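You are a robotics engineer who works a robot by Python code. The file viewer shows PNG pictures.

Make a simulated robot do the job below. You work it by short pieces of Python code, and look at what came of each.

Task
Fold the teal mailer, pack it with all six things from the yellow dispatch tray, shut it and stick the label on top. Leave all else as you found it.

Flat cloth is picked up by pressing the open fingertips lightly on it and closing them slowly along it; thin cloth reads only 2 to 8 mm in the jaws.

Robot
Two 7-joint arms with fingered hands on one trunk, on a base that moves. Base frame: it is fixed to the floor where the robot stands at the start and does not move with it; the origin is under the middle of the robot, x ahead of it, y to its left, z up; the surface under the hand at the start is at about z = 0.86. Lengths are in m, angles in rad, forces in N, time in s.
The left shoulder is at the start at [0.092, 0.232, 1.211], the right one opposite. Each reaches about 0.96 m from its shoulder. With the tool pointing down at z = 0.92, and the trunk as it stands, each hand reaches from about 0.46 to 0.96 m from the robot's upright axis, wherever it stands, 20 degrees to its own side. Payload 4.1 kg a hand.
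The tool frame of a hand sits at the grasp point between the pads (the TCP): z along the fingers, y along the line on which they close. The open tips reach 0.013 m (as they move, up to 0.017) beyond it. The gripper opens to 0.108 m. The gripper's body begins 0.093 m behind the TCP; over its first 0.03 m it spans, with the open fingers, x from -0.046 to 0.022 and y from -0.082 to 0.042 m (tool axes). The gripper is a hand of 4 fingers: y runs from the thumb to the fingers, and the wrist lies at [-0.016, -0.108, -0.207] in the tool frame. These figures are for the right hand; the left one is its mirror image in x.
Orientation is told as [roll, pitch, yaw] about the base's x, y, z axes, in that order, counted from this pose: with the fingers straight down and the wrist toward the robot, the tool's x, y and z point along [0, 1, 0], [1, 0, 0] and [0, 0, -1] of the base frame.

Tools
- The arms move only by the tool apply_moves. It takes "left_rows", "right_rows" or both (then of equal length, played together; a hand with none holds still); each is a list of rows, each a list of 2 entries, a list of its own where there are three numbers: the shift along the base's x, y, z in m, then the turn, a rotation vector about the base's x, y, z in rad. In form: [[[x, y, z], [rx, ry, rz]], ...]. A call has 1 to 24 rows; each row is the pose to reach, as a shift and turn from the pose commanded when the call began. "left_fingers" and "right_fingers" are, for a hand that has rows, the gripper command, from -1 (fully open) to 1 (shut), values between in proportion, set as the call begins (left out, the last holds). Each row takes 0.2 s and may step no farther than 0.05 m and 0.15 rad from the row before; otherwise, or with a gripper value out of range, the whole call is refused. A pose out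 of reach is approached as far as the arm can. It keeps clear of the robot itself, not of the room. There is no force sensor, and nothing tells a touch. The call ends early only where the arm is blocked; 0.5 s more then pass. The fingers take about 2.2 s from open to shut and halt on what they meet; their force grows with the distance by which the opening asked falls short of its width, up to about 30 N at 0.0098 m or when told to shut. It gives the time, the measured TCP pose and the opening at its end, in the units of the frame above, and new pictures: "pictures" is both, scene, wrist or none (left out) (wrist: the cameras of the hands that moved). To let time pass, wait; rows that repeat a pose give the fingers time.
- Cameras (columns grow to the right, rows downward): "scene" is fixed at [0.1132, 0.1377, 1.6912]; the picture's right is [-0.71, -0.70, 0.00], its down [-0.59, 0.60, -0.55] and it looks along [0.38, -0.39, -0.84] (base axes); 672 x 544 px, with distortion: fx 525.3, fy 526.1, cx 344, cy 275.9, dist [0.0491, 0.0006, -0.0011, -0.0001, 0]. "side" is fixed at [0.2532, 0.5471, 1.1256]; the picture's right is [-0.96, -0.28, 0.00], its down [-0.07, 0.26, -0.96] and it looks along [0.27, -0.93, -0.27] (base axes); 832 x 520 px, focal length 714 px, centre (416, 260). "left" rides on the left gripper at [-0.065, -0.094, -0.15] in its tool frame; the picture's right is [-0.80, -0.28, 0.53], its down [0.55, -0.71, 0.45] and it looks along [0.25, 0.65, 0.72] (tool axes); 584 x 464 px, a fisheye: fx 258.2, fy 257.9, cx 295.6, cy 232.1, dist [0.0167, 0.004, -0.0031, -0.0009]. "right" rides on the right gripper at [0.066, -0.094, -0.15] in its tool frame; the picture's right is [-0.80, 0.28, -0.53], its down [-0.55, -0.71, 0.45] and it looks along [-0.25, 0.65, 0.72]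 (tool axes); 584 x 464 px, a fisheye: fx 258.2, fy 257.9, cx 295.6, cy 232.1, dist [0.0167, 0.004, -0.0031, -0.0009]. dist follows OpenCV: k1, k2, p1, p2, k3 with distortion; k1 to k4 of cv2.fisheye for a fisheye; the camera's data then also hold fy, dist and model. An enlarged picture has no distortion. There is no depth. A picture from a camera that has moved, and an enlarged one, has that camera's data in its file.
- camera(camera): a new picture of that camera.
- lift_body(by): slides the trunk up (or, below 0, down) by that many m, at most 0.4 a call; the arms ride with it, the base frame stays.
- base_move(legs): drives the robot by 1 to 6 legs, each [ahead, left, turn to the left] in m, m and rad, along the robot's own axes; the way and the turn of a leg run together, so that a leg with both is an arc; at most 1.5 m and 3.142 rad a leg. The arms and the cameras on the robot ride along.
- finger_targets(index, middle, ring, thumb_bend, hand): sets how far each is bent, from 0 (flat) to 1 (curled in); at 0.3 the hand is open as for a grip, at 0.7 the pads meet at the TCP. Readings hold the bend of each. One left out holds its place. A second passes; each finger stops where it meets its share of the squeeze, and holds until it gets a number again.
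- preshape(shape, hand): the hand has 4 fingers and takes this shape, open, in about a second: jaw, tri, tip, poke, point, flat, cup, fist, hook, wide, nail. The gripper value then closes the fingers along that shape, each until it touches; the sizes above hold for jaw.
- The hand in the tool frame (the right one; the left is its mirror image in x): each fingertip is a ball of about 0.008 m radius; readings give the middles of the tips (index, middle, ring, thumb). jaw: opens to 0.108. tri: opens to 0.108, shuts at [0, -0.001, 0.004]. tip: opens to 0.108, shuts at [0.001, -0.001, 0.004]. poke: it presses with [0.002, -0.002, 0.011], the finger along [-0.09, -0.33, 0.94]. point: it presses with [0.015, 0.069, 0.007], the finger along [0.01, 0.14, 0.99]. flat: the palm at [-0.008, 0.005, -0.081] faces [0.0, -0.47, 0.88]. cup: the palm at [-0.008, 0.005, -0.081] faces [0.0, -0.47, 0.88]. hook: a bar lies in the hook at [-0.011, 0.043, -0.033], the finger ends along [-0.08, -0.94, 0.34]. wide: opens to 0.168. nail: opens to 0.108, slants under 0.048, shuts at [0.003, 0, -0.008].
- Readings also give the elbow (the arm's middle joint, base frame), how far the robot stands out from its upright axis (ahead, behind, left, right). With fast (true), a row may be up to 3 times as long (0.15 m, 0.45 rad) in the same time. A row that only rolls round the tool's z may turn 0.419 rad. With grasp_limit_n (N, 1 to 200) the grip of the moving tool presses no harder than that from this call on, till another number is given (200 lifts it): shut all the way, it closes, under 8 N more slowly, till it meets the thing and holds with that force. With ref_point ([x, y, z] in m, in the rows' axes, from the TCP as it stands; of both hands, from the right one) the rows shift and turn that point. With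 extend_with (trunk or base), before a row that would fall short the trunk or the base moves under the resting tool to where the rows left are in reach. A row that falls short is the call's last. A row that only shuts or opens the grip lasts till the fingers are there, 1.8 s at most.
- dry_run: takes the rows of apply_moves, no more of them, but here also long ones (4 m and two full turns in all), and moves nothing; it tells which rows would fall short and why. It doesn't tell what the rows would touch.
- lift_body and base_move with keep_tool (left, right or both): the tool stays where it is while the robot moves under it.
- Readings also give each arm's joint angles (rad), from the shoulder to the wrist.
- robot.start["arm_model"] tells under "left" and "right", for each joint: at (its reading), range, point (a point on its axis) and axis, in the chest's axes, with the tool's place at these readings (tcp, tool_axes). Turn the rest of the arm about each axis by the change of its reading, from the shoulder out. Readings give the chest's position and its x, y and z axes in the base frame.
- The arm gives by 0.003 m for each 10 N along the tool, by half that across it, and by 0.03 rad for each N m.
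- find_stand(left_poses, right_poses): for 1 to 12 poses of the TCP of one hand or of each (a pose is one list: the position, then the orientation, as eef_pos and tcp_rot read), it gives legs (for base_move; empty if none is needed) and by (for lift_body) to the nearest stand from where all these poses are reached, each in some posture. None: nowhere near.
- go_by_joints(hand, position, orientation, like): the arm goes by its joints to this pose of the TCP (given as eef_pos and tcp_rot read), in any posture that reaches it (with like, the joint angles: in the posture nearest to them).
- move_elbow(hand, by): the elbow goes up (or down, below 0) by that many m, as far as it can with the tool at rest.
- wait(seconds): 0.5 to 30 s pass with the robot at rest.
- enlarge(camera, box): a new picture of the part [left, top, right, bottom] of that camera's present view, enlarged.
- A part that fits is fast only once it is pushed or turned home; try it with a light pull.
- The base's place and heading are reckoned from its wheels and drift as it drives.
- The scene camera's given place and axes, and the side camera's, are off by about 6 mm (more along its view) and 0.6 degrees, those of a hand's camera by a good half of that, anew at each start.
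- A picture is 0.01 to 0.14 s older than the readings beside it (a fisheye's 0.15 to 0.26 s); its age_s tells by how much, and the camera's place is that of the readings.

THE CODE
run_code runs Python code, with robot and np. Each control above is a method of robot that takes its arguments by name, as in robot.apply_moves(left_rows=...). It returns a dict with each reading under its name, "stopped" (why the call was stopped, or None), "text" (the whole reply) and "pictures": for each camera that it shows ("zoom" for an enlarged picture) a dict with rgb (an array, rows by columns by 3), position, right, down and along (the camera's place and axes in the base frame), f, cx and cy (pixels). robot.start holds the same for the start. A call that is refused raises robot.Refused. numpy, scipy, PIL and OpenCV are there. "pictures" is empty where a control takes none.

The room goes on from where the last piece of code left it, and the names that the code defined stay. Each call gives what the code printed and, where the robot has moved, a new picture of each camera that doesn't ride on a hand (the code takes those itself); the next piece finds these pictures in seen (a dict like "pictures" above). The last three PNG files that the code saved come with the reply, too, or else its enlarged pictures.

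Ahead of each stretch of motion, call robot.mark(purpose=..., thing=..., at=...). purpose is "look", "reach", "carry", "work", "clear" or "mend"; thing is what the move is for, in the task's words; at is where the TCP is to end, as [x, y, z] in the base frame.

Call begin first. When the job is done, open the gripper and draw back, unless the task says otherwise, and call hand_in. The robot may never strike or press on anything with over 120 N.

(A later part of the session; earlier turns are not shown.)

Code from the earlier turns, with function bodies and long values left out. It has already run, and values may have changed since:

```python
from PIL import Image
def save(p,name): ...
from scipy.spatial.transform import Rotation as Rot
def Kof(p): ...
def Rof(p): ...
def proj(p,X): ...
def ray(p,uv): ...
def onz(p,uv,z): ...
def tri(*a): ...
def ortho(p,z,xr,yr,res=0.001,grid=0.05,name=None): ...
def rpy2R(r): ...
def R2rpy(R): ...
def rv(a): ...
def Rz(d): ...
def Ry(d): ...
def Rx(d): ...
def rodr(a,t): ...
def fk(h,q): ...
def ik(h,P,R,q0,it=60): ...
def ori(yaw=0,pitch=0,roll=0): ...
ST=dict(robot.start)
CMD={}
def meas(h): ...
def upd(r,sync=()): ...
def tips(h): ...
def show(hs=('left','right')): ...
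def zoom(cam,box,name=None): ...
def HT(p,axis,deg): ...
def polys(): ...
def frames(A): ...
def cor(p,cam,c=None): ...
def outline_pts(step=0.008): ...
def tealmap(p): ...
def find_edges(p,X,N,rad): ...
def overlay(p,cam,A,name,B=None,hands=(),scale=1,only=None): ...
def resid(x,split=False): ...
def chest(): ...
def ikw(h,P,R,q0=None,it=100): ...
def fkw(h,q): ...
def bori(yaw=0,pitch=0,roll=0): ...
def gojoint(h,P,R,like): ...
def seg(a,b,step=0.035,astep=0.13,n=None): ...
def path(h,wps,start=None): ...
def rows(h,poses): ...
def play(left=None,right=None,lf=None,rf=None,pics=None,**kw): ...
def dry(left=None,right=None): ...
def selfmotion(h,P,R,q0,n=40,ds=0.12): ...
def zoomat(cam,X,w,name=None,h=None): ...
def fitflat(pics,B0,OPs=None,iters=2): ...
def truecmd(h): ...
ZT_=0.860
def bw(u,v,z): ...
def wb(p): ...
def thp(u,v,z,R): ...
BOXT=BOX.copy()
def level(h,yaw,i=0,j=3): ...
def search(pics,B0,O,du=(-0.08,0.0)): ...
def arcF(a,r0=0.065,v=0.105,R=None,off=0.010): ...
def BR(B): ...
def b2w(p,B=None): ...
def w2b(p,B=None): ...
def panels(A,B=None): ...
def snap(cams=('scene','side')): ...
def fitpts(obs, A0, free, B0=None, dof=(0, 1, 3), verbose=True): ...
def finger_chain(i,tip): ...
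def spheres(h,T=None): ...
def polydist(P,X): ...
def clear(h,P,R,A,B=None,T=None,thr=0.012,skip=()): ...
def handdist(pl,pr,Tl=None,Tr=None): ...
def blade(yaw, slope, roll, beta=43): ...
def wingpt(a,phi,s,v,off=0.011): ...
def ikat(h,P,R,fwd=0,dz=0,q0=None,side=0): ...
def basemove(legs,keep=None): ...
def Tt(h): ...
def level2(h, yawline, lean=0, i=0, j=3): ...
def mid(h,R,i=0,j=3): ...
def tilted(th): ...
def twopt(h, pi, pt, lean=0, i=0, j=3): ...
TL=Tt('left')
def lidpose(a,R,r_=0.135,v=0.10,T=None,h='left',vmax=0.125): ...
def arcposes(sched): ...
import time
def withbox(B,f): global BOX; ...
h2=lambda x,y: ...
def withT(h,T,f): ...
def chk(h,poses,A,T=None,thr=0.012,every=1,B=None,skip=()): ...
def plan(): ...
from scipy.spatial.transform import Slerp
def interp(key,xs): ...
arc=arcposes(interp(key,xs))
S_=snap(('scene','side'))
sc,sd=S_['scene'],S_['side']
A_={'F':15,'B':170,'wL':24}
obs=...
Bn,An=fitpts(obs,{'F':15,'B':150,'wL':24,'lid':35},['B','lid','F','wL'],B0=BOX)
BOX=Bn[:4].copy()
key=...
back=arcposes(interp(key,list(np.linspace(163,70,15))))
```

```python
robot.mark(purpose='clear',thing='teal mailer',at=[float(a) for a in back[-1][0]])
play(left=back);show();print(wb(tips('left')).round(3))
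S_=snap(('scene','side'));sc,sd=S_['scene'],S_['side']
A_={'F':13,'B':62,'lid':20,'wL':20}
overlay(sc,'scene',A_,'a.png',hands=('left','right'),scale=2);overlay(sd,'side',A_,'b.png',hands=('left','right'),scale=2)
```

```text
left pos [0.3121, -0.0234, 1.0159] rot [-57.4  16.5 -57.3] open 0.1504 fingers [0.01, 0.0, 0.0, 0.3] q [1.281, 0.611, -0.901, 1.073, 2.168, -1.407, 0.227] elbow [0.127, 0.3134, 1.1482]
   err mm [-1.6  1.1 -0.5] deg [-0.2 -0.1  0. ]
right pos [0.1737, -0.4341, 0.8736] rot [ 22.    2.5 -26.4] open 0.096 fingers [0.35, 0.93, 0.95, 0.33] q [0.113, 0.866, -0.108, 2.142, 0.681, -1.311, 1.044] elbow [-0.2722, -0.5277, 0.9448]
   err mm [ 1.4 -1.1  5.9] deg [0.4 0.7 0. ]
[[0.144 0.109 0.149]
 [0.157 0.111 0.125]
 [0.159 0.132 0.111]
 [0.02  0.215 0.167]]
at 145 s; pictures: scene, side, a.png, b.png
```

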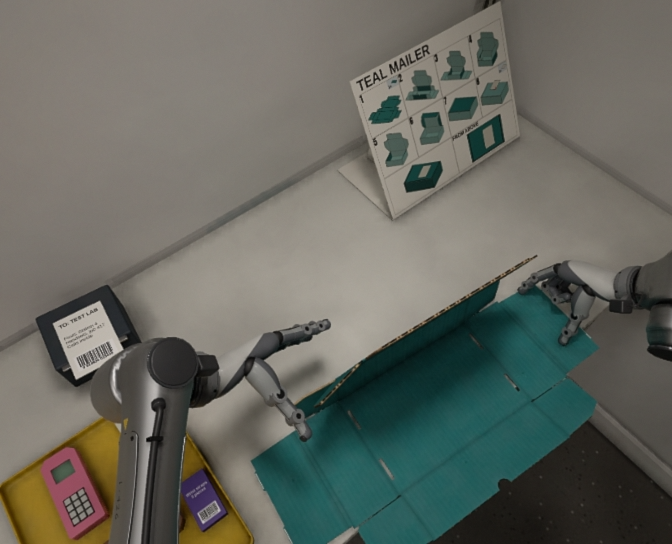

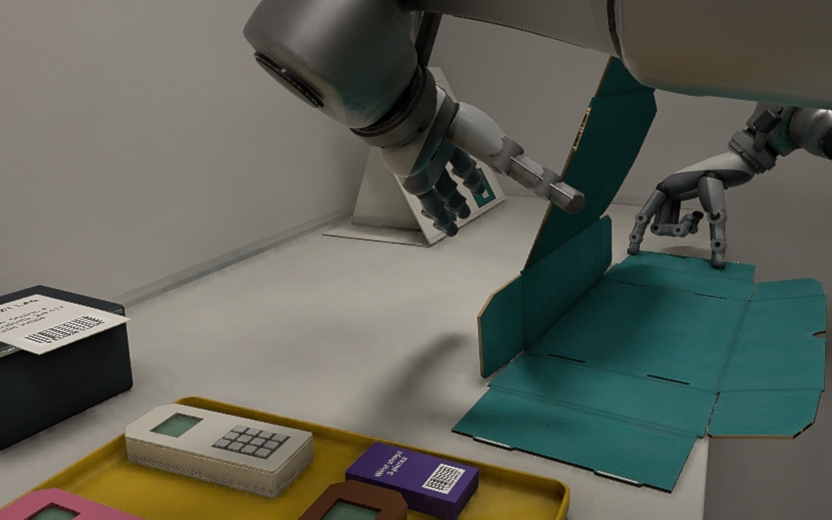

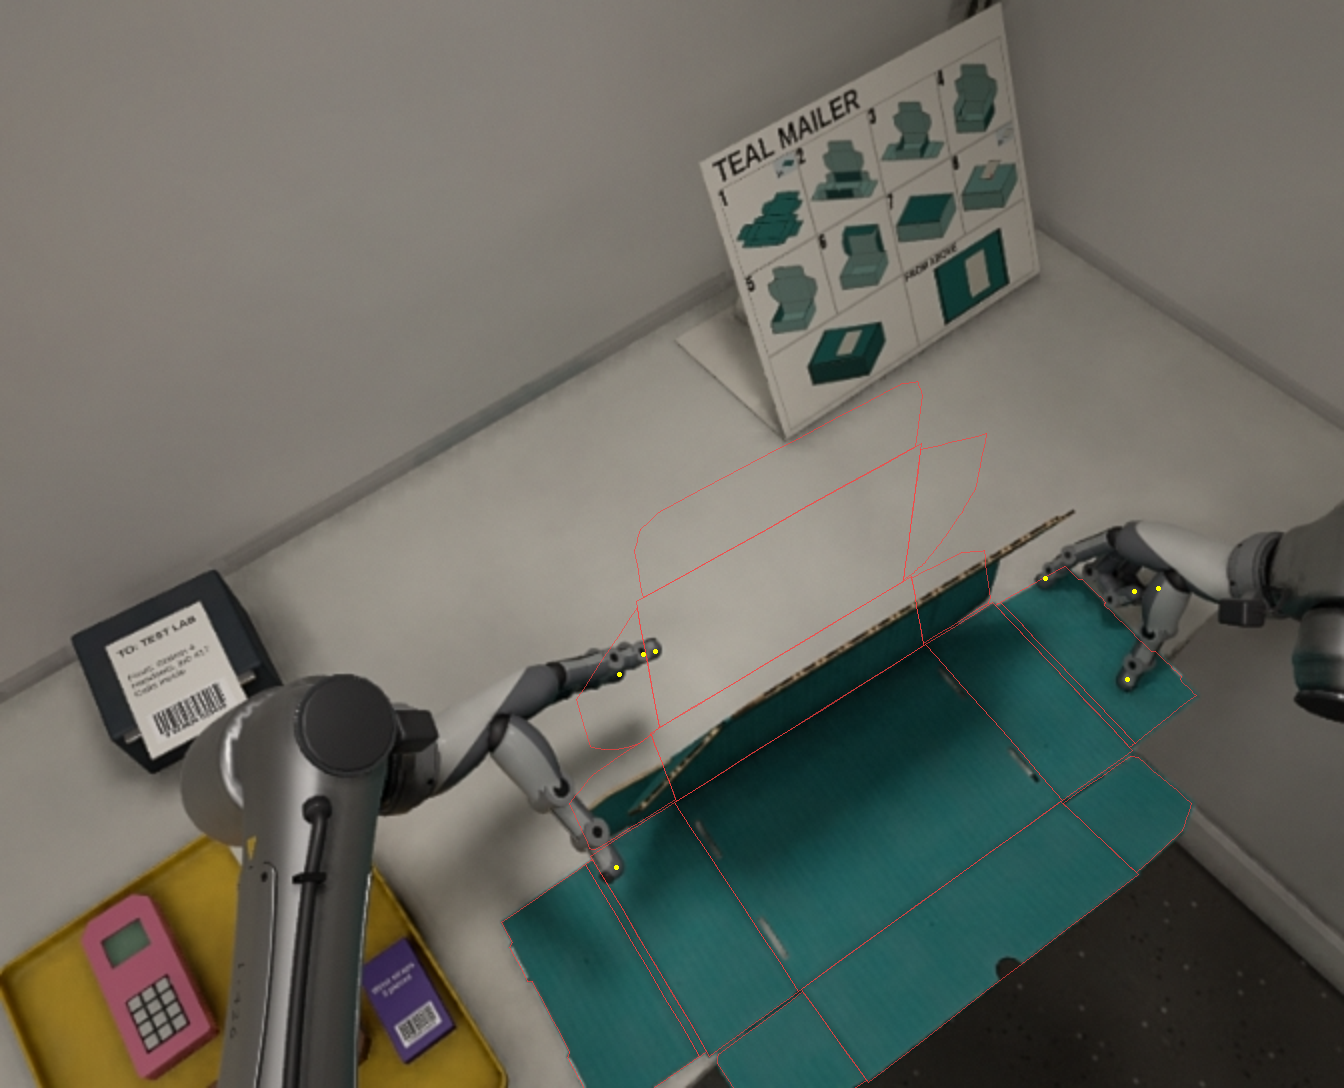

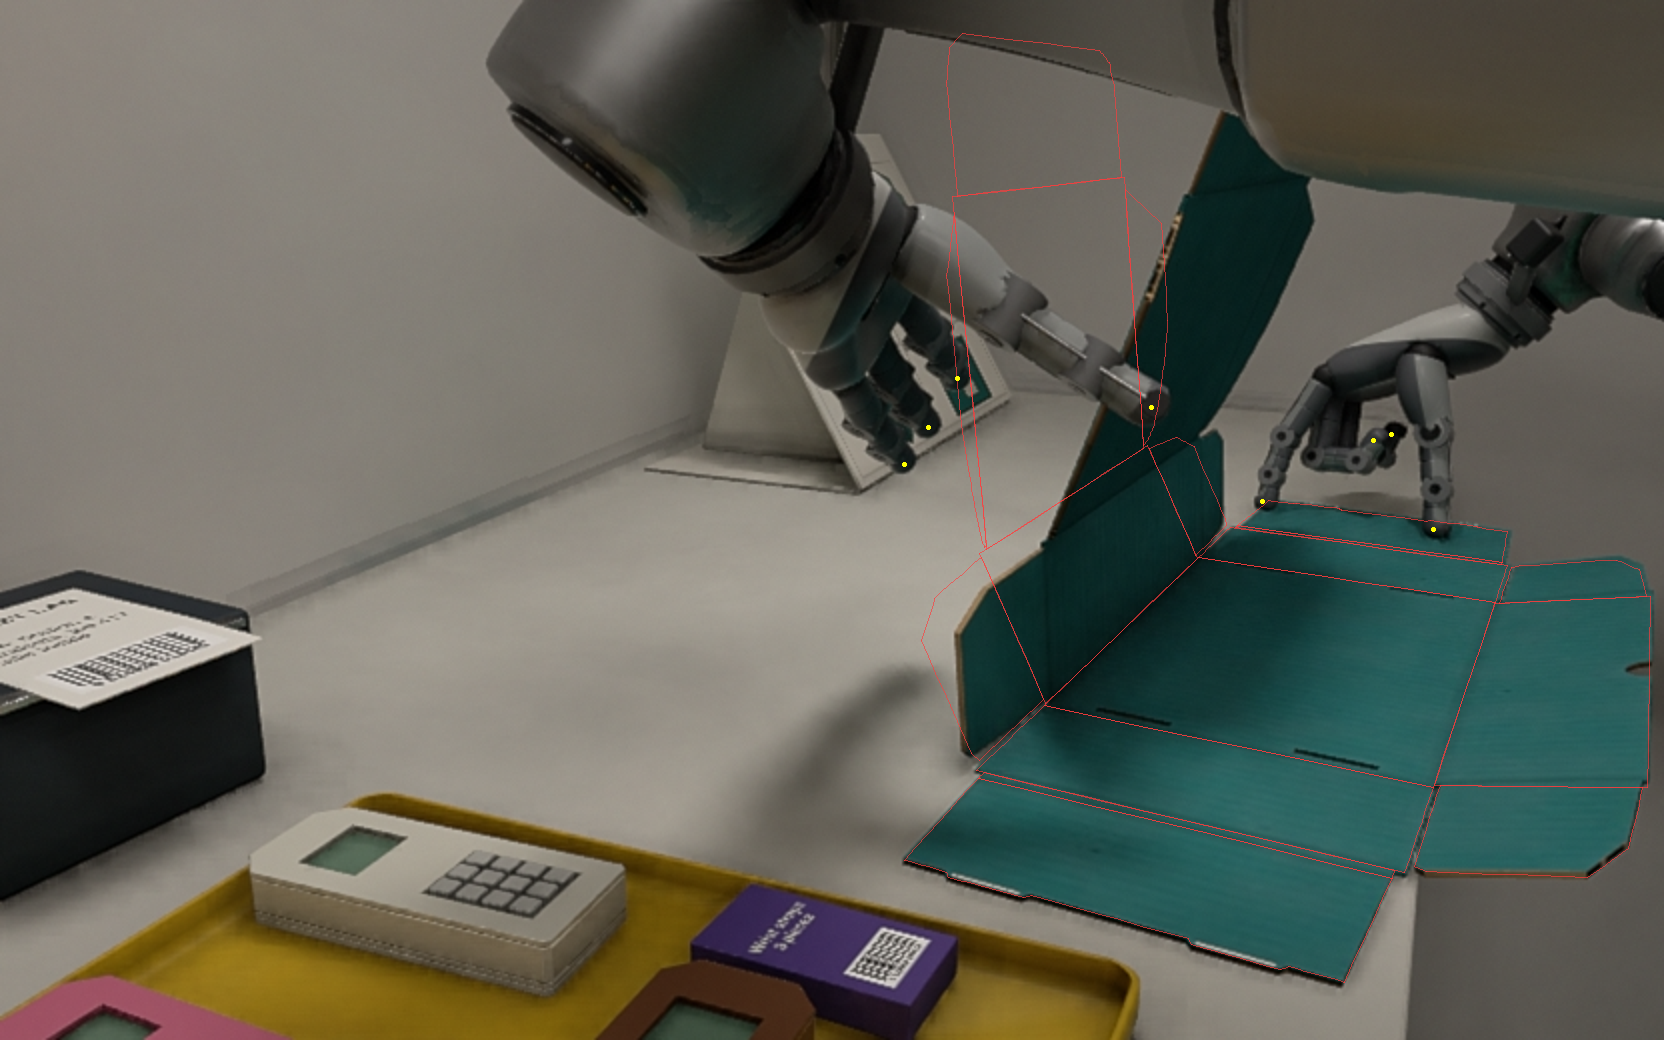

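```python
obs=[(sd,'side','iL',10,h2(904,860)),(sd,'side','iL',1,h2(1342,983)),(sc,'scene','iL',10,h2(502,922)),(sc,'scene','iR',1,h2(1195,695)),(sd,'side','eBL',2,h2(964,750)),(sd,'side','eBL',3,h2(957,633)),(sd,'side','eBL',5,h2(1045,545)),(sd,'side','eFL',3,h2(1587,876)),(sc,'scene','wL',1,h2(634,812)),(sd,'side','lid',2,h2(1186,197)),(sc,'scene','wR',1,h2(1075,511)),(sd,'side','wR',1,h2(1313,222)),(sd,'side','eBR',3,h2(1224,440))]
Bn,An=fitpts(obs,{'F':13,'B':85,'wL':20,'lid':30},['B','lid','F','wL','eBL','eBR'],B0=BOX);print(w2b(np.r_[Bn[:2],0.86],BOXT),Bn[3]-BOXT[3])
BOX=Bn[:4].copy();ub,vb=Rz(BOX[3])[:,0],Rz(BOX[3])[:,1];ANG={k:float(v) for k,v in An.items()}
overlay(sd,'side',An,'b.png',hands=('left','right'),scale=2)
z=zoom('scene',[440,240,672,460],'z1.png')
```

```text
[  0.2139  -0.1762   0.8648 -13.1387   0.       0.    ] {'F': 13.8, 'B': 87.1, 'wL': 13.1, 'lid': 21.1, 'eBL': -5.4, 'eBR': -4.0} [-0.3  0.1  0.2 -0.2 -0.4  0.3  0.5  0.3 -0.9  0.1  0.8  0.1  0.1  1.5 -0.1  0.   2.8 -1.8  0.1  0.8 -0.6  1.1 -0.8  0.6 -0.   0.2]
[-0.1416  0.0046 -0.0048] -5.482057052974092
at 145 s; pictures: b.png, z1.png
```

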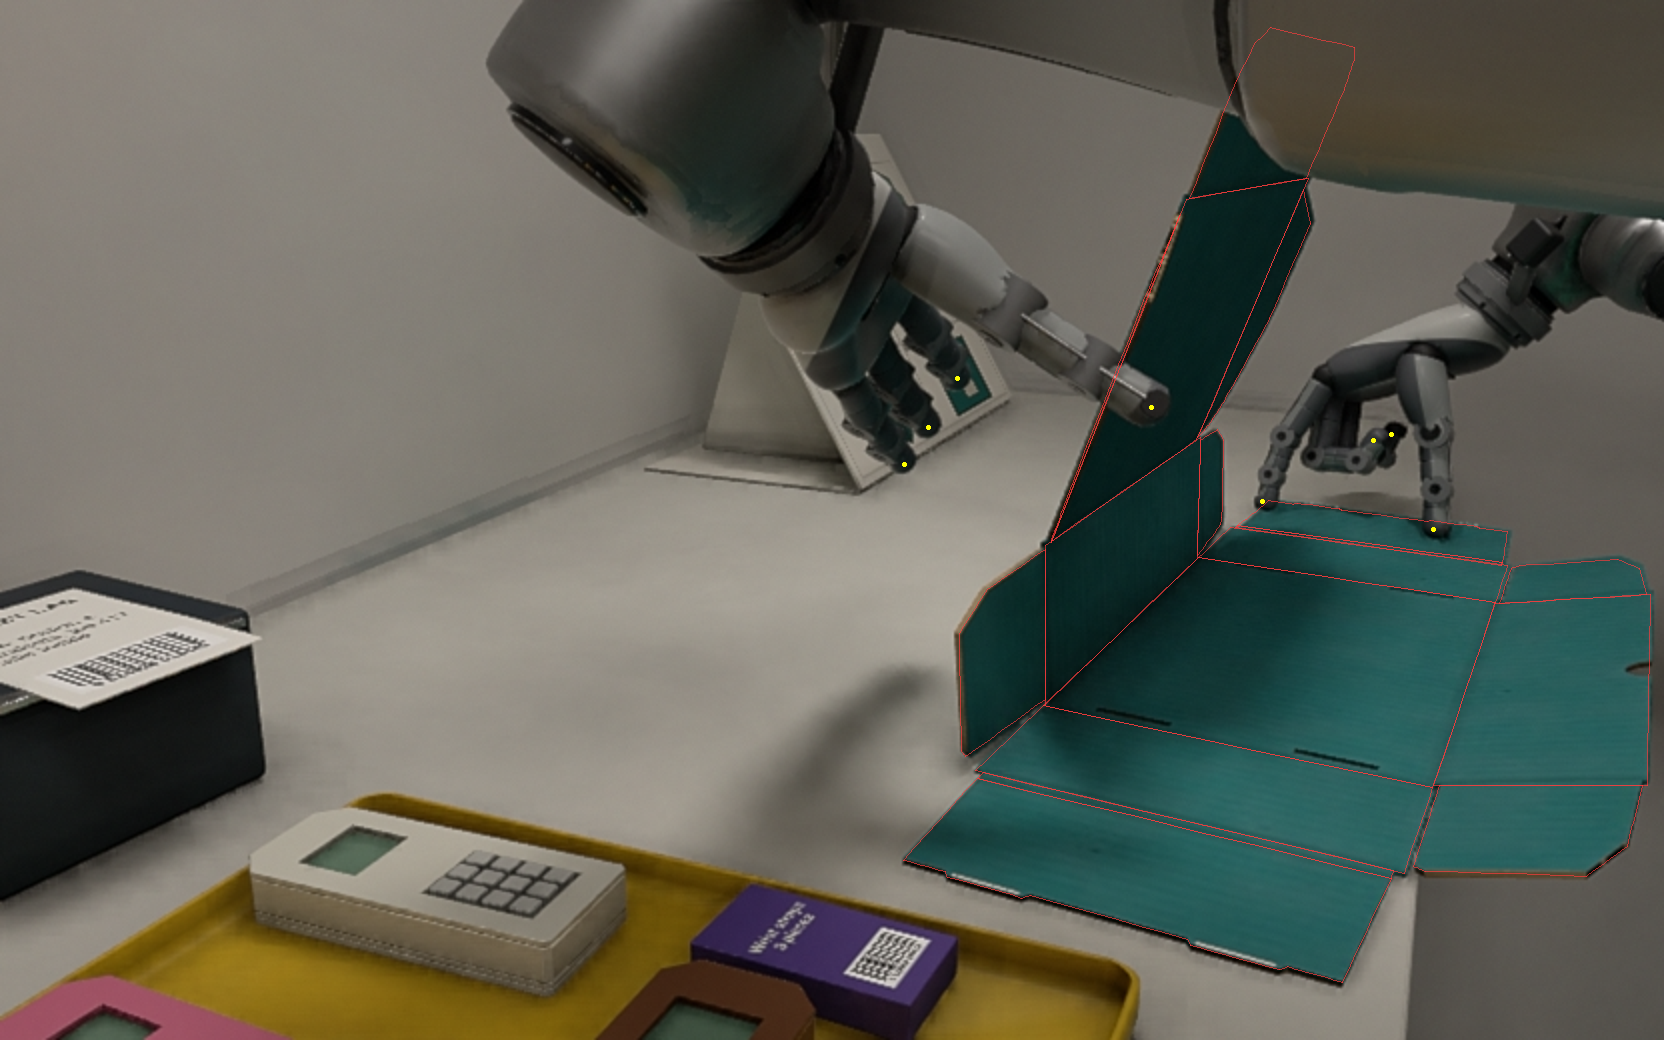

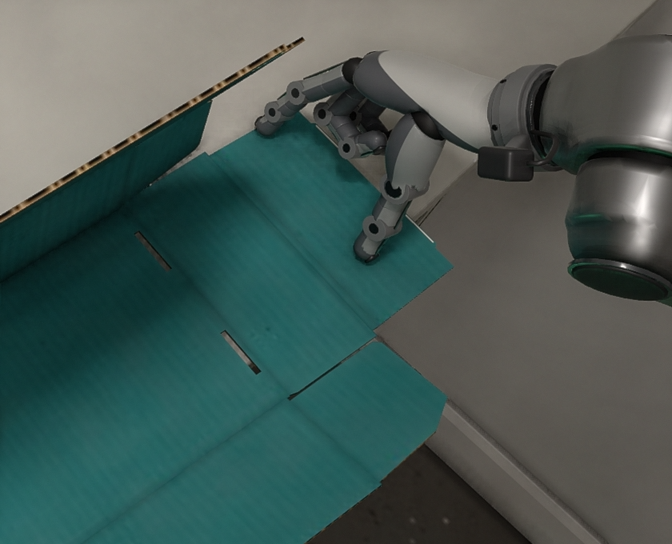

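```python
TJ=np.array([[0.009,0.061,0.004],[-0.01,0.062,0.004],[-0.028,0.062,0],[-0.007,-0.061,0.002]]);TJL=TJ*[-1,1,1]
print(ANG, wb([-0.362,0.013,0.86]))
for lean in(-12,-18,12,18):
  for du in (0.02,):
    P,R=withT('left',TJL,lambda:twopt('left',bw(du,-0.01,0.0102),bw(du,0.112,0.0102),lean))
    q,e,m,pts=ikat('left',P,R)
    print(lean,np.degrees(R2rpy(R)).round(1),wb(P+TJL@R.T).round(3).tolist(),'e%.3f m%.2f'%(e,m),w2b(pts[3],BOXT).round(2),wb(pts[5]).round(2))
    print('   ',clear('left',P,R,dict(ANG,F=150),T=TJL,thr=0.025,skip=('base',)),'|',clear('left',P,R,dict(ANG,F=110),T=TJL,thr=0.025,skip=('base','lid','wL','B')))
for b in(0,0.1,0.2,0.3):
    pass
c=finger_chain(0,TJ[0]);print(np.round(c,3));c=finger_chain(0,np.array([0.0121,0.1037,-0.0267]));print(np.round(c,3))
print(robot.start['arm_model']['right'])
```

```text
{'F': 13.780747306918585, 'B': 87.08431632053619, 'wL': 13.107169217877294, 'lid': 21.07683379172489, 'eBL': -5.443503480953702, 'eBR': -3.9688034605963636} [-0.6038  0.0534  0.    ]
-12 [-12.    0.6 -95.6] [[0.02, -0.011, 0.01], [0.039, -0.009, 0.006], [0.057, -0.007, 0.006], [0.02, 0.113, 0.01]] e0.000 m0.80 [-0.29  0.41  0.21] [0.07 0.16 0.21]
    B/palm:4 B/ring1:4 B/ring2:9 oL/thT:13 oL/th3:17 oL/th2:25 wL/wrist:-34 wL/palm:1 wL/cam:10 lid/wrist:-36 lid/palm:-17 T/wrist:5 table/midT:-2 | oL/thT:13 oL/th3:17 oL/th2:25 T/wrist:5 table/midT:-2
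-18 [-18.    1.4 -95.7] [[0.02, -0.011, 0.01], [0.038, -0.009, 0.004], [0.056, -0.007, 0.003], [0.02, 0.113, 0.01]] e0.000 m0.73 [-0.29  0.39  0.21] [0.09 0.16 0.21]
    B/palm:-7 B/ring1:-6 B/ring2:5 oL/thT:13 oL/th3:16 oL/th2:24 wL/wrist:-20 wL/cam:-7 wL/palm:3 lid/wrist:-23 lid/palm:-17 T/wrist:19 table/ringT:-5 | oL/thT:13 oL/th3:16 oL/th2:24 T/wrist:19 table/ringT:-5
12 [ 11.8  -2.5 -96. ] [[0.02, -0.011, 0.01], [0.039, -0.009, 0.014], [0.055, -0.007, 0.022], [0.02, 0.113, 0.01]] e0.000 m0.74 [-0.31  0.47  0.2 ] [-0.02  0.16  0.21]
    F/th2:18 F/idx2:20 F/idx1:20 B/ringT:22 B/ring3:24 eFL/th2:24 oL/thT:13 oL/th3:16 oL/th2:24 wL/wrist:1 lid/wrist:17 T/wrist:22 table/idxT:2 | oL/thT:13 oL/th3:16 oL/th2:24 T/wrist:22 table/idxT:2
18 [ 17.7  -3.2 -96.3] [[0.02, -0.011, 0.01], [0.038, -0.009, 0.016], [0.054, -0.007, 0.025], [0.02, 0.113, 0.01]] e0.000 m0.68 [-0.32  0.48  0.19] [-0.04  0.16  0.21]
    F/th2:14 F/idx2:15 F/idx1:15 B/ringT:24 eFL/th2:20 eFL/th3:23 oL/thT:13 oL/th3:16 oL/th2:24 wL/wrist:22 table/idxT:2 | oL/thT:13 oL/th3:16 oL/th2:24 table/idxT:2
[[ 0.01   0.04  -0.088]
 [ 0.01   0.05  -0.044]
 [ 0.009  0.056 -0.018]
 [ 0.009  0.061  0.004]]
[[ 0.01   0.04  -0.088]
 [ 0.011  0.08  -0.067]
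 [ 0.012  0.096 -0.045]
 [ 0.012  0.104 -0.027]]
{'at': [-0.03229, 2.55254, -0.66672, 2.19877, 0.57701, 0.09582, 1.70152], 'range': [[-1.15192, 2.96706], [-0.40143, 2.56563], [-2.56563, 2.56563], [0.03491, 2.51327], [-2.86234, 2.86234], [-2.00713, 2.00713], [-3.00197, 3.00197]], 'point': [[0.0656, -0.1636, 0.0008], [0.0649, -0.2372, 0.001], [0.0669, -0.3009, 0.0965], [0.0959, -0.4659, 0.3081], [0.1755, -0.4999, 0.2399], [0.3647, -0.5131, 0.1032], [0.3981, -0.5133, 0.0595]], 'axis': [[-0.0011, -0.9548, 0.2971], [-0.9996, 0.0096, 0.0271], [0.0173, -0.5542, 0.8322], [0.6362, 0.6482, 0.4185], [0.614, -0.0969, -0.7833], [0.788, 0.1313, 0.6015], [0.6069, -0.002, -0.7948]], 'slides': [False, False, False, False, False, False, False], 'tcp': [0.4742, -0.4974, -0.1031], 'tool_axes': [[0.0005, 1.0, -0.0022], [1.0, -0.0005, 0.0064], [0.0064, -0.0022, -1.0]]}
at 145 s; pictures: none, as the robot has not moved
```

```python
PL,RL=withT('left',TJL,lambda:twopt('left',bw(0.02,-0.02,0.0102),bw(0.02,0.102,0.0102),17))
Pc,Rc=CMD['left'];sl=Slerp([0,1],Rot.from_matrix(np.array([Rc,RL])))
print(wb(Pc).round(3),wb(PL).round(3),np.degrees(Rot.from_matrix(RL@Rc.T).magnitude()))
W=[(bw(0.035,0.262,0.15),sl(0.2).as_matrix(),0.03,0.12),(bw(-0.02,0.25,0.12),sl(0.5).as_matrix(),0.03,0.12),(bw(-0.01,0.15,0.075),sl(0.85).as_matrix(),0.035,0.12),(PL+[0,0,0.02],RL,0.035,0.12)]
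Lp=path('left',W)
chk('left',Lp,ANG,T=TJL,thr=0.02)
chk('left',Lp[:5],ANG,T=TL,thr=0.02)
```

```text
[0.063 0.17  0.156] [0.02  0.041 0.013] 88.32207762421913
0 e0.000 m0.48 elb [-0.3   0.48  0.25] wL/idxT:20
1 e0.000 m0.49 elb [-0.31  0.5   0.25] wL/idxT:17
2 e0.000 m0.49 elb [-0.32  0.52  0.26] wL/idxT:14
3 e0.000 m0.50 elb [-0.33  0.54  0.26] wL/idxT:19
4 e0.000 m0.56 elb [-0.34  0.55  0.26] wL/idxT:10 wL/idx3:15
5 e0.000 m0.62 elb [-0.35  0.57  0.26] wL/idx3:14 wL/idx2:15 wL/mid2:16
6 e0.000 m0.69 elb [-0.36  0.58  0.25] wL/mid2:10 wL/mid3:11 wL/mid1:17
7 e0.000 m0.75 elb [-0.37  0.6   0.25] wL/mid2:10 wL/mid1:10
8 e0.000 m0.71 elb [-0.36  0.59  0.25] wL/ring1:0 wL/ring2:0 wL/mid1:1
9 e0.000 m0.66 elb [-0.36  0.59  0.25] wL/ring1:-9 wL/palm:-4 wL/mid1:0
10 e0.000 m0.61 elb [-0.36  0.58  0.25] wL/palm:-8 wL/ring1:-3 wL/ring2:13
11 e0.000 m0.57 elb [-0.35  0.57  0.25] wL/palm:2 wL/ring1:10
12 e0.000 m0.54 elb [-0.34  0.56  0.24] wL/palm:15
13 e0.000 m0.57 elb [-0.33  0.54  0.23] wL/palm:20
14 e0.000 m0.60 elb [-0.33  0.52  0.22] 
15 e0.000 m0.64 elb [-0.32  0.49  0.21] wL/wrist:20
16 e0.000 m0.68 elb [-0.31  0.47  0.2 ] base/idxT:17 base/thT:17
0 e0.000 m0.48 elb [-0.3   0.48  0.25] 
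1 e0.000 m0.49 elb [-0.31  0.5   0.25] 
2 e0.000 m0.49 elb [-0.32  0.52  0.26] 
3 e0.000 m0.50 elb [-0.33  0.54  0.26] 
4 e0.000 m0.56 elb [-0.34  0.55  0.26]
at 145 s; pictures: none, as the robot has not moved
```

```python
from scipy.optimize import least_squares
OBST=[]  # (centre base, Rmat, half sizes, name)
def boxdist(X,c,Rm,hs):
    d=np.abs((X-c)@Rm)-hs;return np.linalg.norm(np.maximum(d,0),axis=1)+np.minimum(d.max(1),0)
def tbox(u0,u1,v0,v1,z0,z1,name):
    c=b2w([(u0+u1)/2,(v0+v1)/2,0],BOXT);c[2]=ZT_+(z0+z1)/2;return (c,Rz(BOXT[3]),np.array([u1-u0,v1-v0,z1-z0])/2,name)
OBST=[tbox(-0.208,0.4,-0.63,0.9,-0.04,0,'table'),tbox(-0.15,0.2,0.335,0.68,0,0.045,'tray'),tbox(0.16,0.4,-0.5,-0.18,0,0.26,'card'),tbox(0.2,0.38,0.33,0.47,0,0.09,'disp'),tbox(0.40,0.5,-1,1,0,1,'wall'),tbox(-2,0.5,-0.75,-0.63,-0.8,1,'rwall')]
def gaps(X,rad,PP,oth=None):
    d=[polydist(pp,X)-rad for pp in PP]+[boxdist(X,*o[:3])-rad for o in OBST]
    if oth is not None: d.append((np.linalg.norm(X[:,None]-oth[None,:,:3],axis=2)-oth[:,3]).min(1)-rad)
    return np.array(d)
def wsph(h,P,R,T=None):
    S,N=spheres(h,T);return np.c_[S[:,:3]@R.T+P,S[:,3]]
def auto(h,end,A,Ts=(None,),start=None,margin=0.02,via=None,oth='auto',step=0.035,astep=0.135,n=14,extra=None,skip=(),B=None):
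    P0,R0=CMD[h] if start is None else start;P1,R1=end
    S=np.vstack([spheres(h,T)[0] for T in Ts]+([extra] if extra is not None else []));PP=[p for k,p in panels(A,B).items() if k not in skip]
    if isinstance(oth,str): o='left' if h=='right' else 'right';oth=wsph(o,*meas(o))
    w=Rot.from_matrix(R1@R0.T).as_rotvec()
    def curve(x,t):
        b=np.c_[3*t*(1-t)**2,3*t*t*(1-t)];d=b@x.reshape(2,6)
        return P0+np.outer(t,P1-P0)+d[:,:3],(Rot.from_rotvec(d[:,3:]*4)*Rot.from_rotvec(np.outer(t,w))).as_matrix()@R0
    t=np.linspace(0,1,n+2)
    def G_(x):
        P,R=curve(x,t);X=np.einsum('tij,sj->tsi',R,S[:,:3])+P[:,None]
        return gaps(X.reshape(-1,3),np.tile(S[:,3],len(t)),PP,oth).reshape(-1,len(t),len(S)),X
    g0,_=G_(np.zeros(12))
    need=np.minimum(margin,np.minimum(g0[:,:1]+0.12*t[None,:,None],g0[:,-1:]+0.12*(1-t)[None,:,None])-0.002)
    def f(x):
        g,X=G_(x);v=np.maximum(need-g,0)[:,1:-1]
        return np.r_[np.sqrt((v**2).sum((0,2)))*40,x*np.tile([1,1,1,1.5,1.5,1.5],2)]
    x0=np.zeros(12)
    if via is not None: v=np.array(via,float).reshape(-1,3);x0[:3]=v[0];x0[6:9]=v[-1]
    x=least_squares(f,x0,diff_step=None,x_scale=0.05,max_nfev=25).x
    g,_=G_(x);print('auto: worst shortfall mm',round(float(np.maximum(need-g,0)[:,1:-1].max())*1000,1),'min gap',round(float(g[:,1:-1].min())*1000,1),x.round(2))
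    tt=np.linspace(0,1,201);P,R=curve(x,tt)
    ds=np.maximum(np.linalg.norm(np.diff(P,axis=0),axis=1)/step,Rot.from_matrix(R[1:]@R[:-1].transpose(0,2,1)).magnitude()/astep);s=np.r_[0,np.cumsum(ds)];m=max(1,int(np.ceil(s[-1])))
    P,R=curve(x,np.interp(np.linspace(0,s[-1],m+1)[1:],s,tt));return list(zip(P,R))
t0=time.time()
Lp=auto('left',(PL+[0,0,0.02],RL),ANG,Ts=(TJL,),via=[vb*0.22+ub*0.03,vb*0.2-ub*0.15],margin=0.022);print(time.time()-t0,len(Lp))
chk('left',Lp,ANG,T=TJL,thr=0.02);chk('left',Lp[:6],ANG,T=TL,thr=0.02)
print([wb(p).round(2).tolist() for p,_ in Lp])
```

```text
auto: worst shortfall mm 0.4 min gap 21.6 [ 0.09  0.18 -0.01  0.    0.01  0.02 -0.12  0.24 -0.02  0.01 -0.02  0.01]
64.86438632011414 14
0 e0.000 m0.48 elb [-0.3   0.47  0.25] 
1 e0.000 m0.51 elb [-0.31  0.5   0.25] 
2 e0.000 m0.57 elb [-0.32  0.53  0.25] 
3 e0.000 m0.63 elb [-0.34  0.56  0.24] 
4 e0.000 m0.71 elb [-0.36  0.58  0.24] 
5 e0.000 m0.79 elb [-0.37  0.59  0.24] 
6 e0.000 m0.67 elb [-0.38  0.6   0.24] 
7 e0.000 m0.56 elb [-0.38  0.61  0.24] 
8 e0.000 m0.50 elb [-0.37  0.6   0.24] 
9 e0.000 m0.48 elb [-0.36  0.58  0.23] 
10 e0.000 m0.49 elb [-0.35  0.55  0.22] 
11 e0.000 m0.54 elb [-0.34  0.53  0.21] 
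12 e0.000 m0.60 elb [-0.32  0.5   0.2 ] base/thT:20 oL/thT:20
13 e0.000 m0.68 elb [-0.31  0.47  0.2 ] base/idxT:17 base/thT:17
0 e0.000 m0.48 elb [-0.3   0.47  0.25] 
1 e0.000 m0.51 elb [-0.31  0.5   0.25] 
2 e0.000 m0.57 elb [-0.32  0.53  0.25] 
3 e0.000 m0.63 elb [-0.34  0.56  0.24] 
4 e0.000 m0.71 elb [-0.36  0.58  0.24] wL/idxT:4 wL/idx3:9 wL/idx2:13
5 e0.000 m0.79 elb [-0.37  0.59  0.24] eBL/ringT:15 wL/idx2:-4 wL/idx3:-1 wL/idx1:1
[[0.07, 0.2, 0.15], [0.06, 0.23, 0.13], [0.05, 0.25, 0.12], [0.03, 0.26, 0.11], [0.01, 0.26, 0.1], [-0.01, 0.26, 0.09], [-0.02, 0.25, 0.08], [-0.03, 0.22, 0.07], [-0.04, 0.2, 0.06], [-0.03, 0.16, 0.05], [-0.02, 0.13, 0.04], [-0.01, 0.1, 0.04], [0.0, 0.07, 0.04], [0.02, 0.04, 0.03]]
at 145 s; pictures: none, as the robot has not moved
```

```python
def polydist(P,X):
    n=np.cross(P[1]-P[0],P[-1]-P[0]);n/=np.linalg.norm(n);e1=(P[1]-P[0])/np.linalg.norm(P[1]-P[0]);e2=np.cross(n,e1)
    Q=np.c_[(P-P[0])@e1,(P-P[0])@e2];d=X-P[0];x=d@e1;y=d@e2
    dm=np.full(len(X),9.);ins=np.zeros(len(X),bool)
    for a,b in zip(Q,np.roll(Q,-1,0)):
        e=b-a;t=np.clip(((x-a[0])*e[0]+(y-a[1])*e[1])/(e@e),0,1);dm=np.minimum(dm,(x-a[0]-t*e[0])**2+(y-a[1]-t*e[1])**2)
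        if abs(e[1])>1e-12: ins^=((a[1]>y)!=(b[1]>y))&(x<a[0]+(y-a[1])*e[0]/e[1])
    return np.sqrt(np.where(ins,0,dm)+(d@n)**2)
robot.mark(purpose='reach',thing='teal mailer',at=[float(a) for a in PL])
first=path('left',[(Lp[0][0],Lp[0][1],0.018),(Lp[1][0],Lp[1][1],0.018),(Lp[2][0],Lp[2][1],0.035)])
play(left=first,lf=-1);print(ST['left_shape'],ST['left_bend'],Tt('left'))
ok=np.abs(Tt('left')[0]-TJL[0]).max()<0.012
chk('left',Lp[3:],ANG,thr=0.018)
if ok and np.abs(Tt('left')[1:3,1]).max()<0.07:
    play(left=Lp[3:]);show(('left',));print(Tt('left'),wb(tips('left')).round(3))
```

```text
flat [0.01, 0.0, 0.0, 0.7] [[-0.0122  0.1004 -0.0232]
 [ 0.0117  0.1149 -0.0211]
 [ 0.0351  0.1065 -0.0257]
 [-0.0138  0.0542 -0.0295]]
0 e0.000 m0.64 elb [-0.34  0.56  0.24] 
1 e0.000 m0.71 elb [-0.36  0.58  0.24] wL/idxT:3 wL/idx3:7 wL/idx2:11
2 e0.000 m0.79 elb [-0.37  0.6   0.24] eBL/ringT:14 wL/idx2:-2 wL/idx3:1 wL/idx1:2
3 e0.000 m0.67 elb [-0.38  0.6   0.24] wL/mid2:4 wL/mid1:4 wL/ring3:6
4 e0.000 m0.56 elb [-0.38  0.61  0.24] wL/ring1:12 wL/ring2:13 wL/ring3:17
5 e0.000 m0.50 elb [-0.37  0.6   0.24] 
6 e0.000 m0.48 elb [-0.36  0.58  0.23] 
7 e0.000 m0.50 elb [-0.35  0.55  0.22] 
8 e0.000 m0.54 elb [-0.33  0.53  0.21] 
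9 e0.000 m0.60 elb [-0.32  0.5   0.2 ] 
10 e0.000 m0.68 elb [-0.31  0.47  0.2 ]
at 146 s; pictures: scene, side
```

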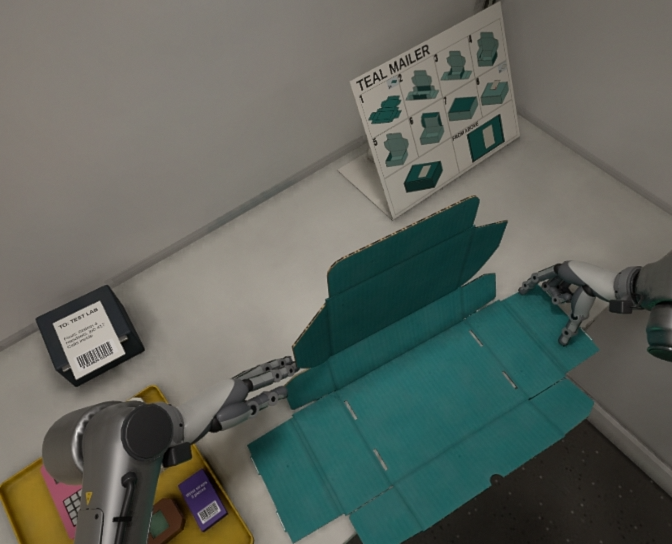

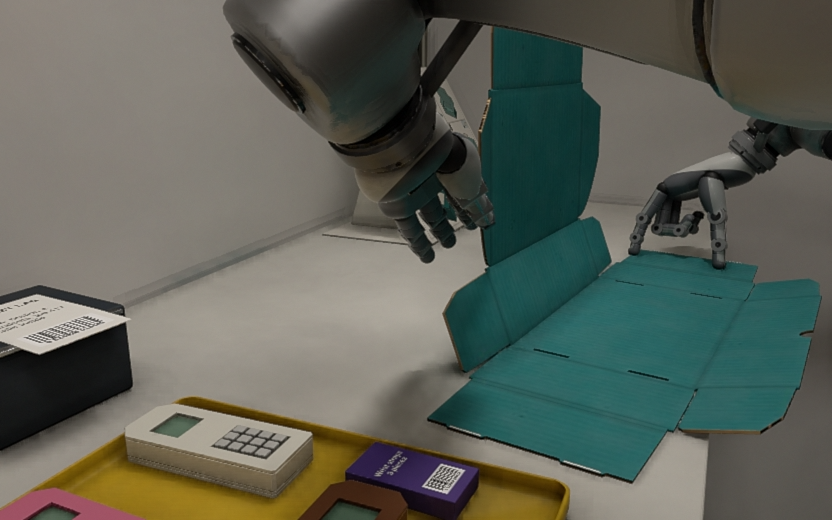

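```python
S_=snap(('scene','side','left'));sc,sd=S_['scene'],S_['side']
obs=[(sd,'side','iL',10,(427,418)),(sd,'side','iL',1,(630,481)),(sc,'scene','iL',10,(247.5,445)),(sc,'scene','iR',1,(598,349)),(sd,'side','eBL',2,(463,371)),(sd,'side','eBL',3,(444,313)),(sd,'side','eFL',3,(761,432)),(sc,'scene','wR',1,(508,221)),(sd,'side','wR',1,(601,108)),(sd,'side','lid',2,(490,90)),(sc,'scene','eBR',3,(495,274))]
Bn,An=fitpts(obs,ANG,['B','lid','F'],B0=BOX);print(w2b(np.r_[Bn[:2],0.86],BOXT),Bn[3]-BOXT[3])
BOX=Bn[:4].copy();ub,vb=Rz(BOX[3])[:,0],Rz(BOX[3])[:,1]
print(wb(tips('left')).round(3),clear('left',*meas('left'),An,thr=0.03))
overlay(sd,'side',An,'b.png',hands=('left','right'),scale=2)
z=zoom('scene',[200,280,360,430],'z1.png');Image.fromarray(S_['left']['rgb']).save('c.png')
```

```text
[  0.223   -0.1809   0.8648 -15.8275   0.       0.    ] {'F': 14.3, 'B': 69.9, 'wL': 13.1, 'lid': 18.0, 'eBL': -5.4, 'eBR': -4.0} [-0.   0.1  1.8 -0.2 -0.7  0.1  0.6  0.4 -1.4 -1.3 -0.  -0.6 -0.4  0.1 -0.4  0.6 -0.9 -0.6  0.4  0.9  0.7 -0.4]
[-0.1319  0.0012 -0.0048] -8.170876869389293
[[0.099 0.185 0.132]
 [0.12  0.188 0.114]
 [0.128 0.21  0.103]
 [0.07  0.219 0.144]] wL/idxT:-4 wL/idx3:-1 wL/idx2:3
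at 146 s; pictures: b.png, z1.png, c.png
```

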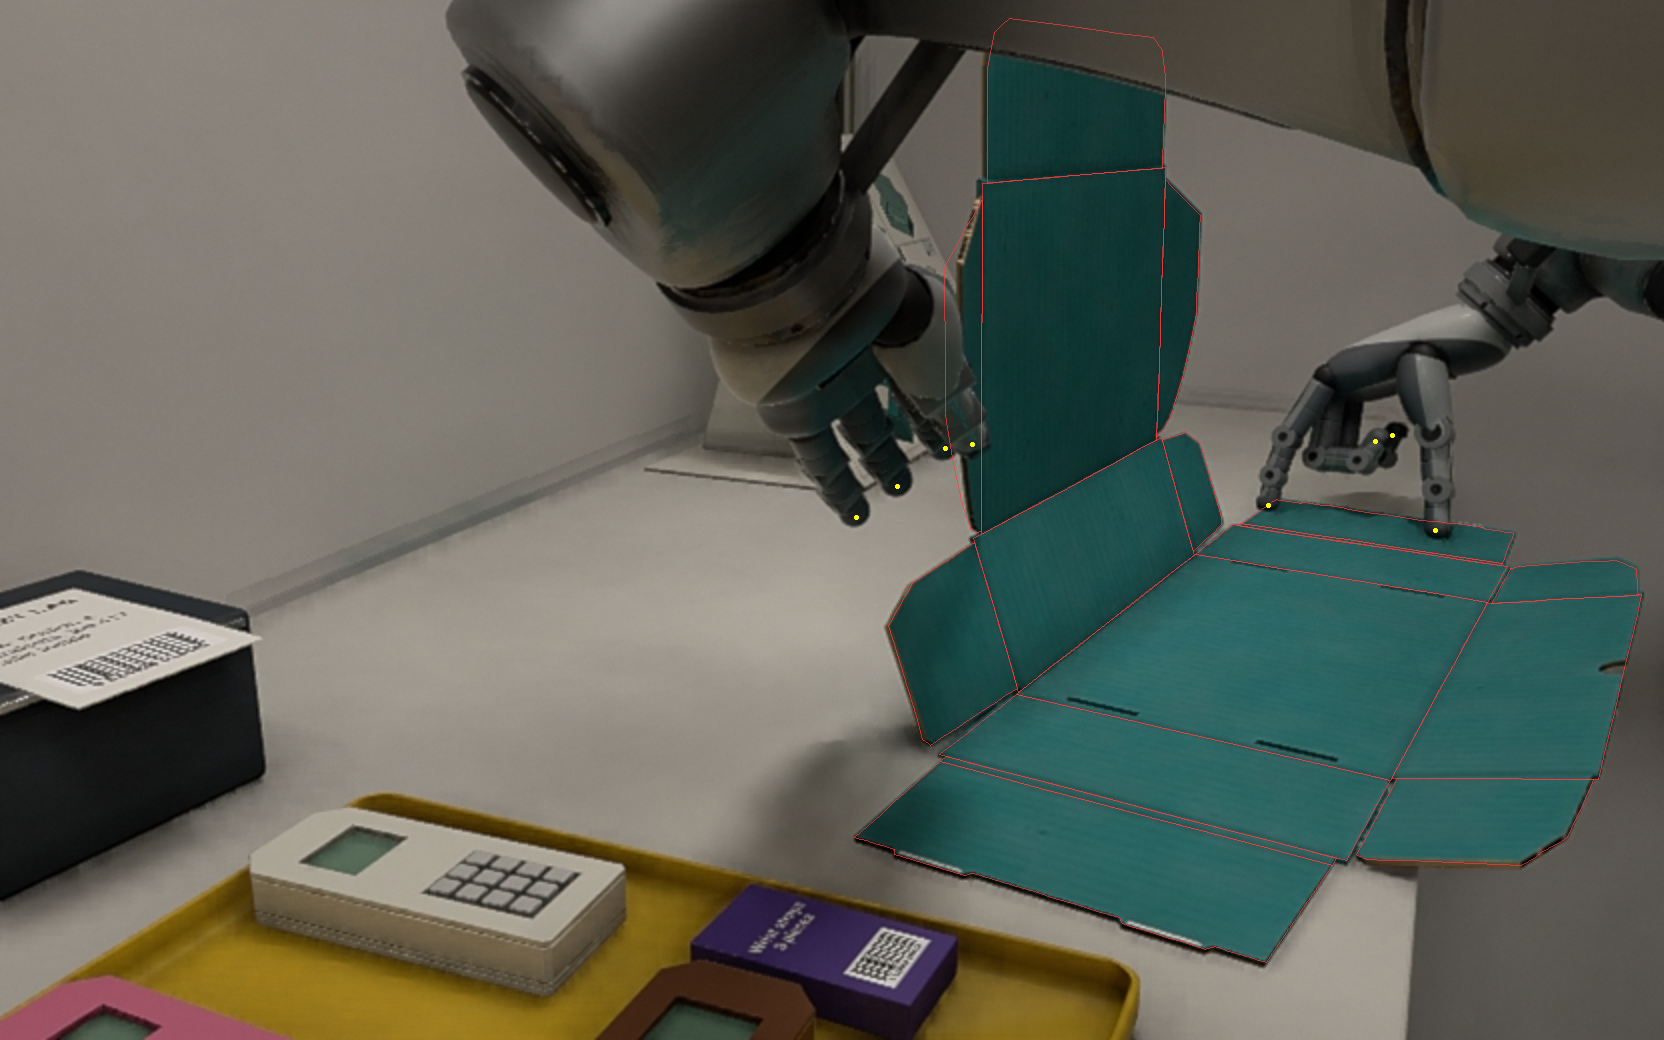

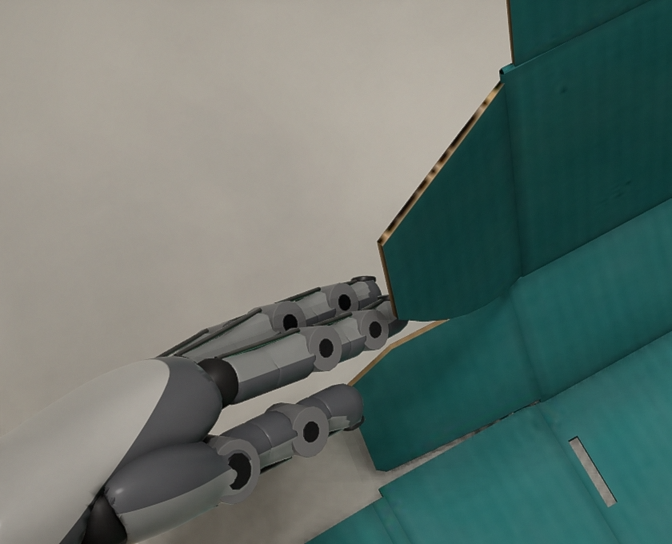

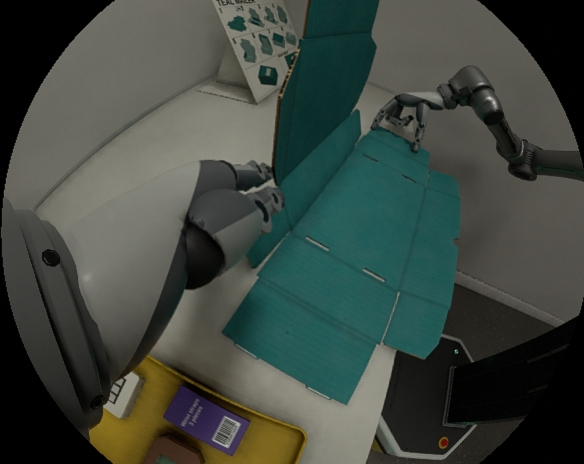

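```python
ANG={k:float(v) for k,v in An.items()};ANG['wL']=20
upd(robot.preshape(shape='jaw',hand='left'));print(Tt('left'))
S_=snap(('scene','side'));sc,sd=S_['scene'],S_['side']
overlay(sd,'side',ANG,'b.png',hands=('left','right'),scale=2)
PL,RL=twopt('left',bw(0.02,-0.02,0.0102),bw(0.02,0.102,0.0102),15)
t0=time.time()
Lp=auto('left',(PL+[0,0,0.018],RL),dict(ANG,B=76),via=[vb*0.1-ub*0.05,vb*0.1-ub*0.1],margin=0.022);print(time.time()-t0,len(Lp))
chk('left',Lp,ANG,thr=0.02)
```

```text
[[-0.0094  0.0624  0.0036]
 [ 0.0096  0.0631  0.0045]
 [ 0.0279  0.0667 -0.0005]
 [ 0.0085 -0.0569  0.0036]]
auto: worst shortfall mm 0.1 min gap 21.3 [-0.04  0.08 -0.01 -0.   -0.    0.   -0.04  0.06  0.01 -0.   -0.    0.  ]
4.839908599853516 10
0 e0.000 m0.64 elb [-0.34  0.55  0.24] 
1 e0.000 m0.71 elb [-0.35  0.56  0.23] 
2 e0.000 m0.78 elb [-0.35  0.57  0.23] 
3 e0.000 m0.77 elb [-0.35  0.57  0.23] 
4 e0.000 m0.70 elb [-0.35  0.56  0.23] 
5 e0.000 m0.67 elb [-0.34  0.55  0.23] 
6 e0.000 m0.65 elb [-0.33  0.53  0.23] 
7 e0.000 m0.67 elb [-0.32  0.51  0.22] 
8 e0.000 m0.70 elb [-0.31  0.49  0.22] 
9 e0.000 m0.76 elb [-0.31  0.46  0.21] base/idxT:15 base/thT:15 base/midT:19
at 147 s; pictures: scene, side, b.png
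```

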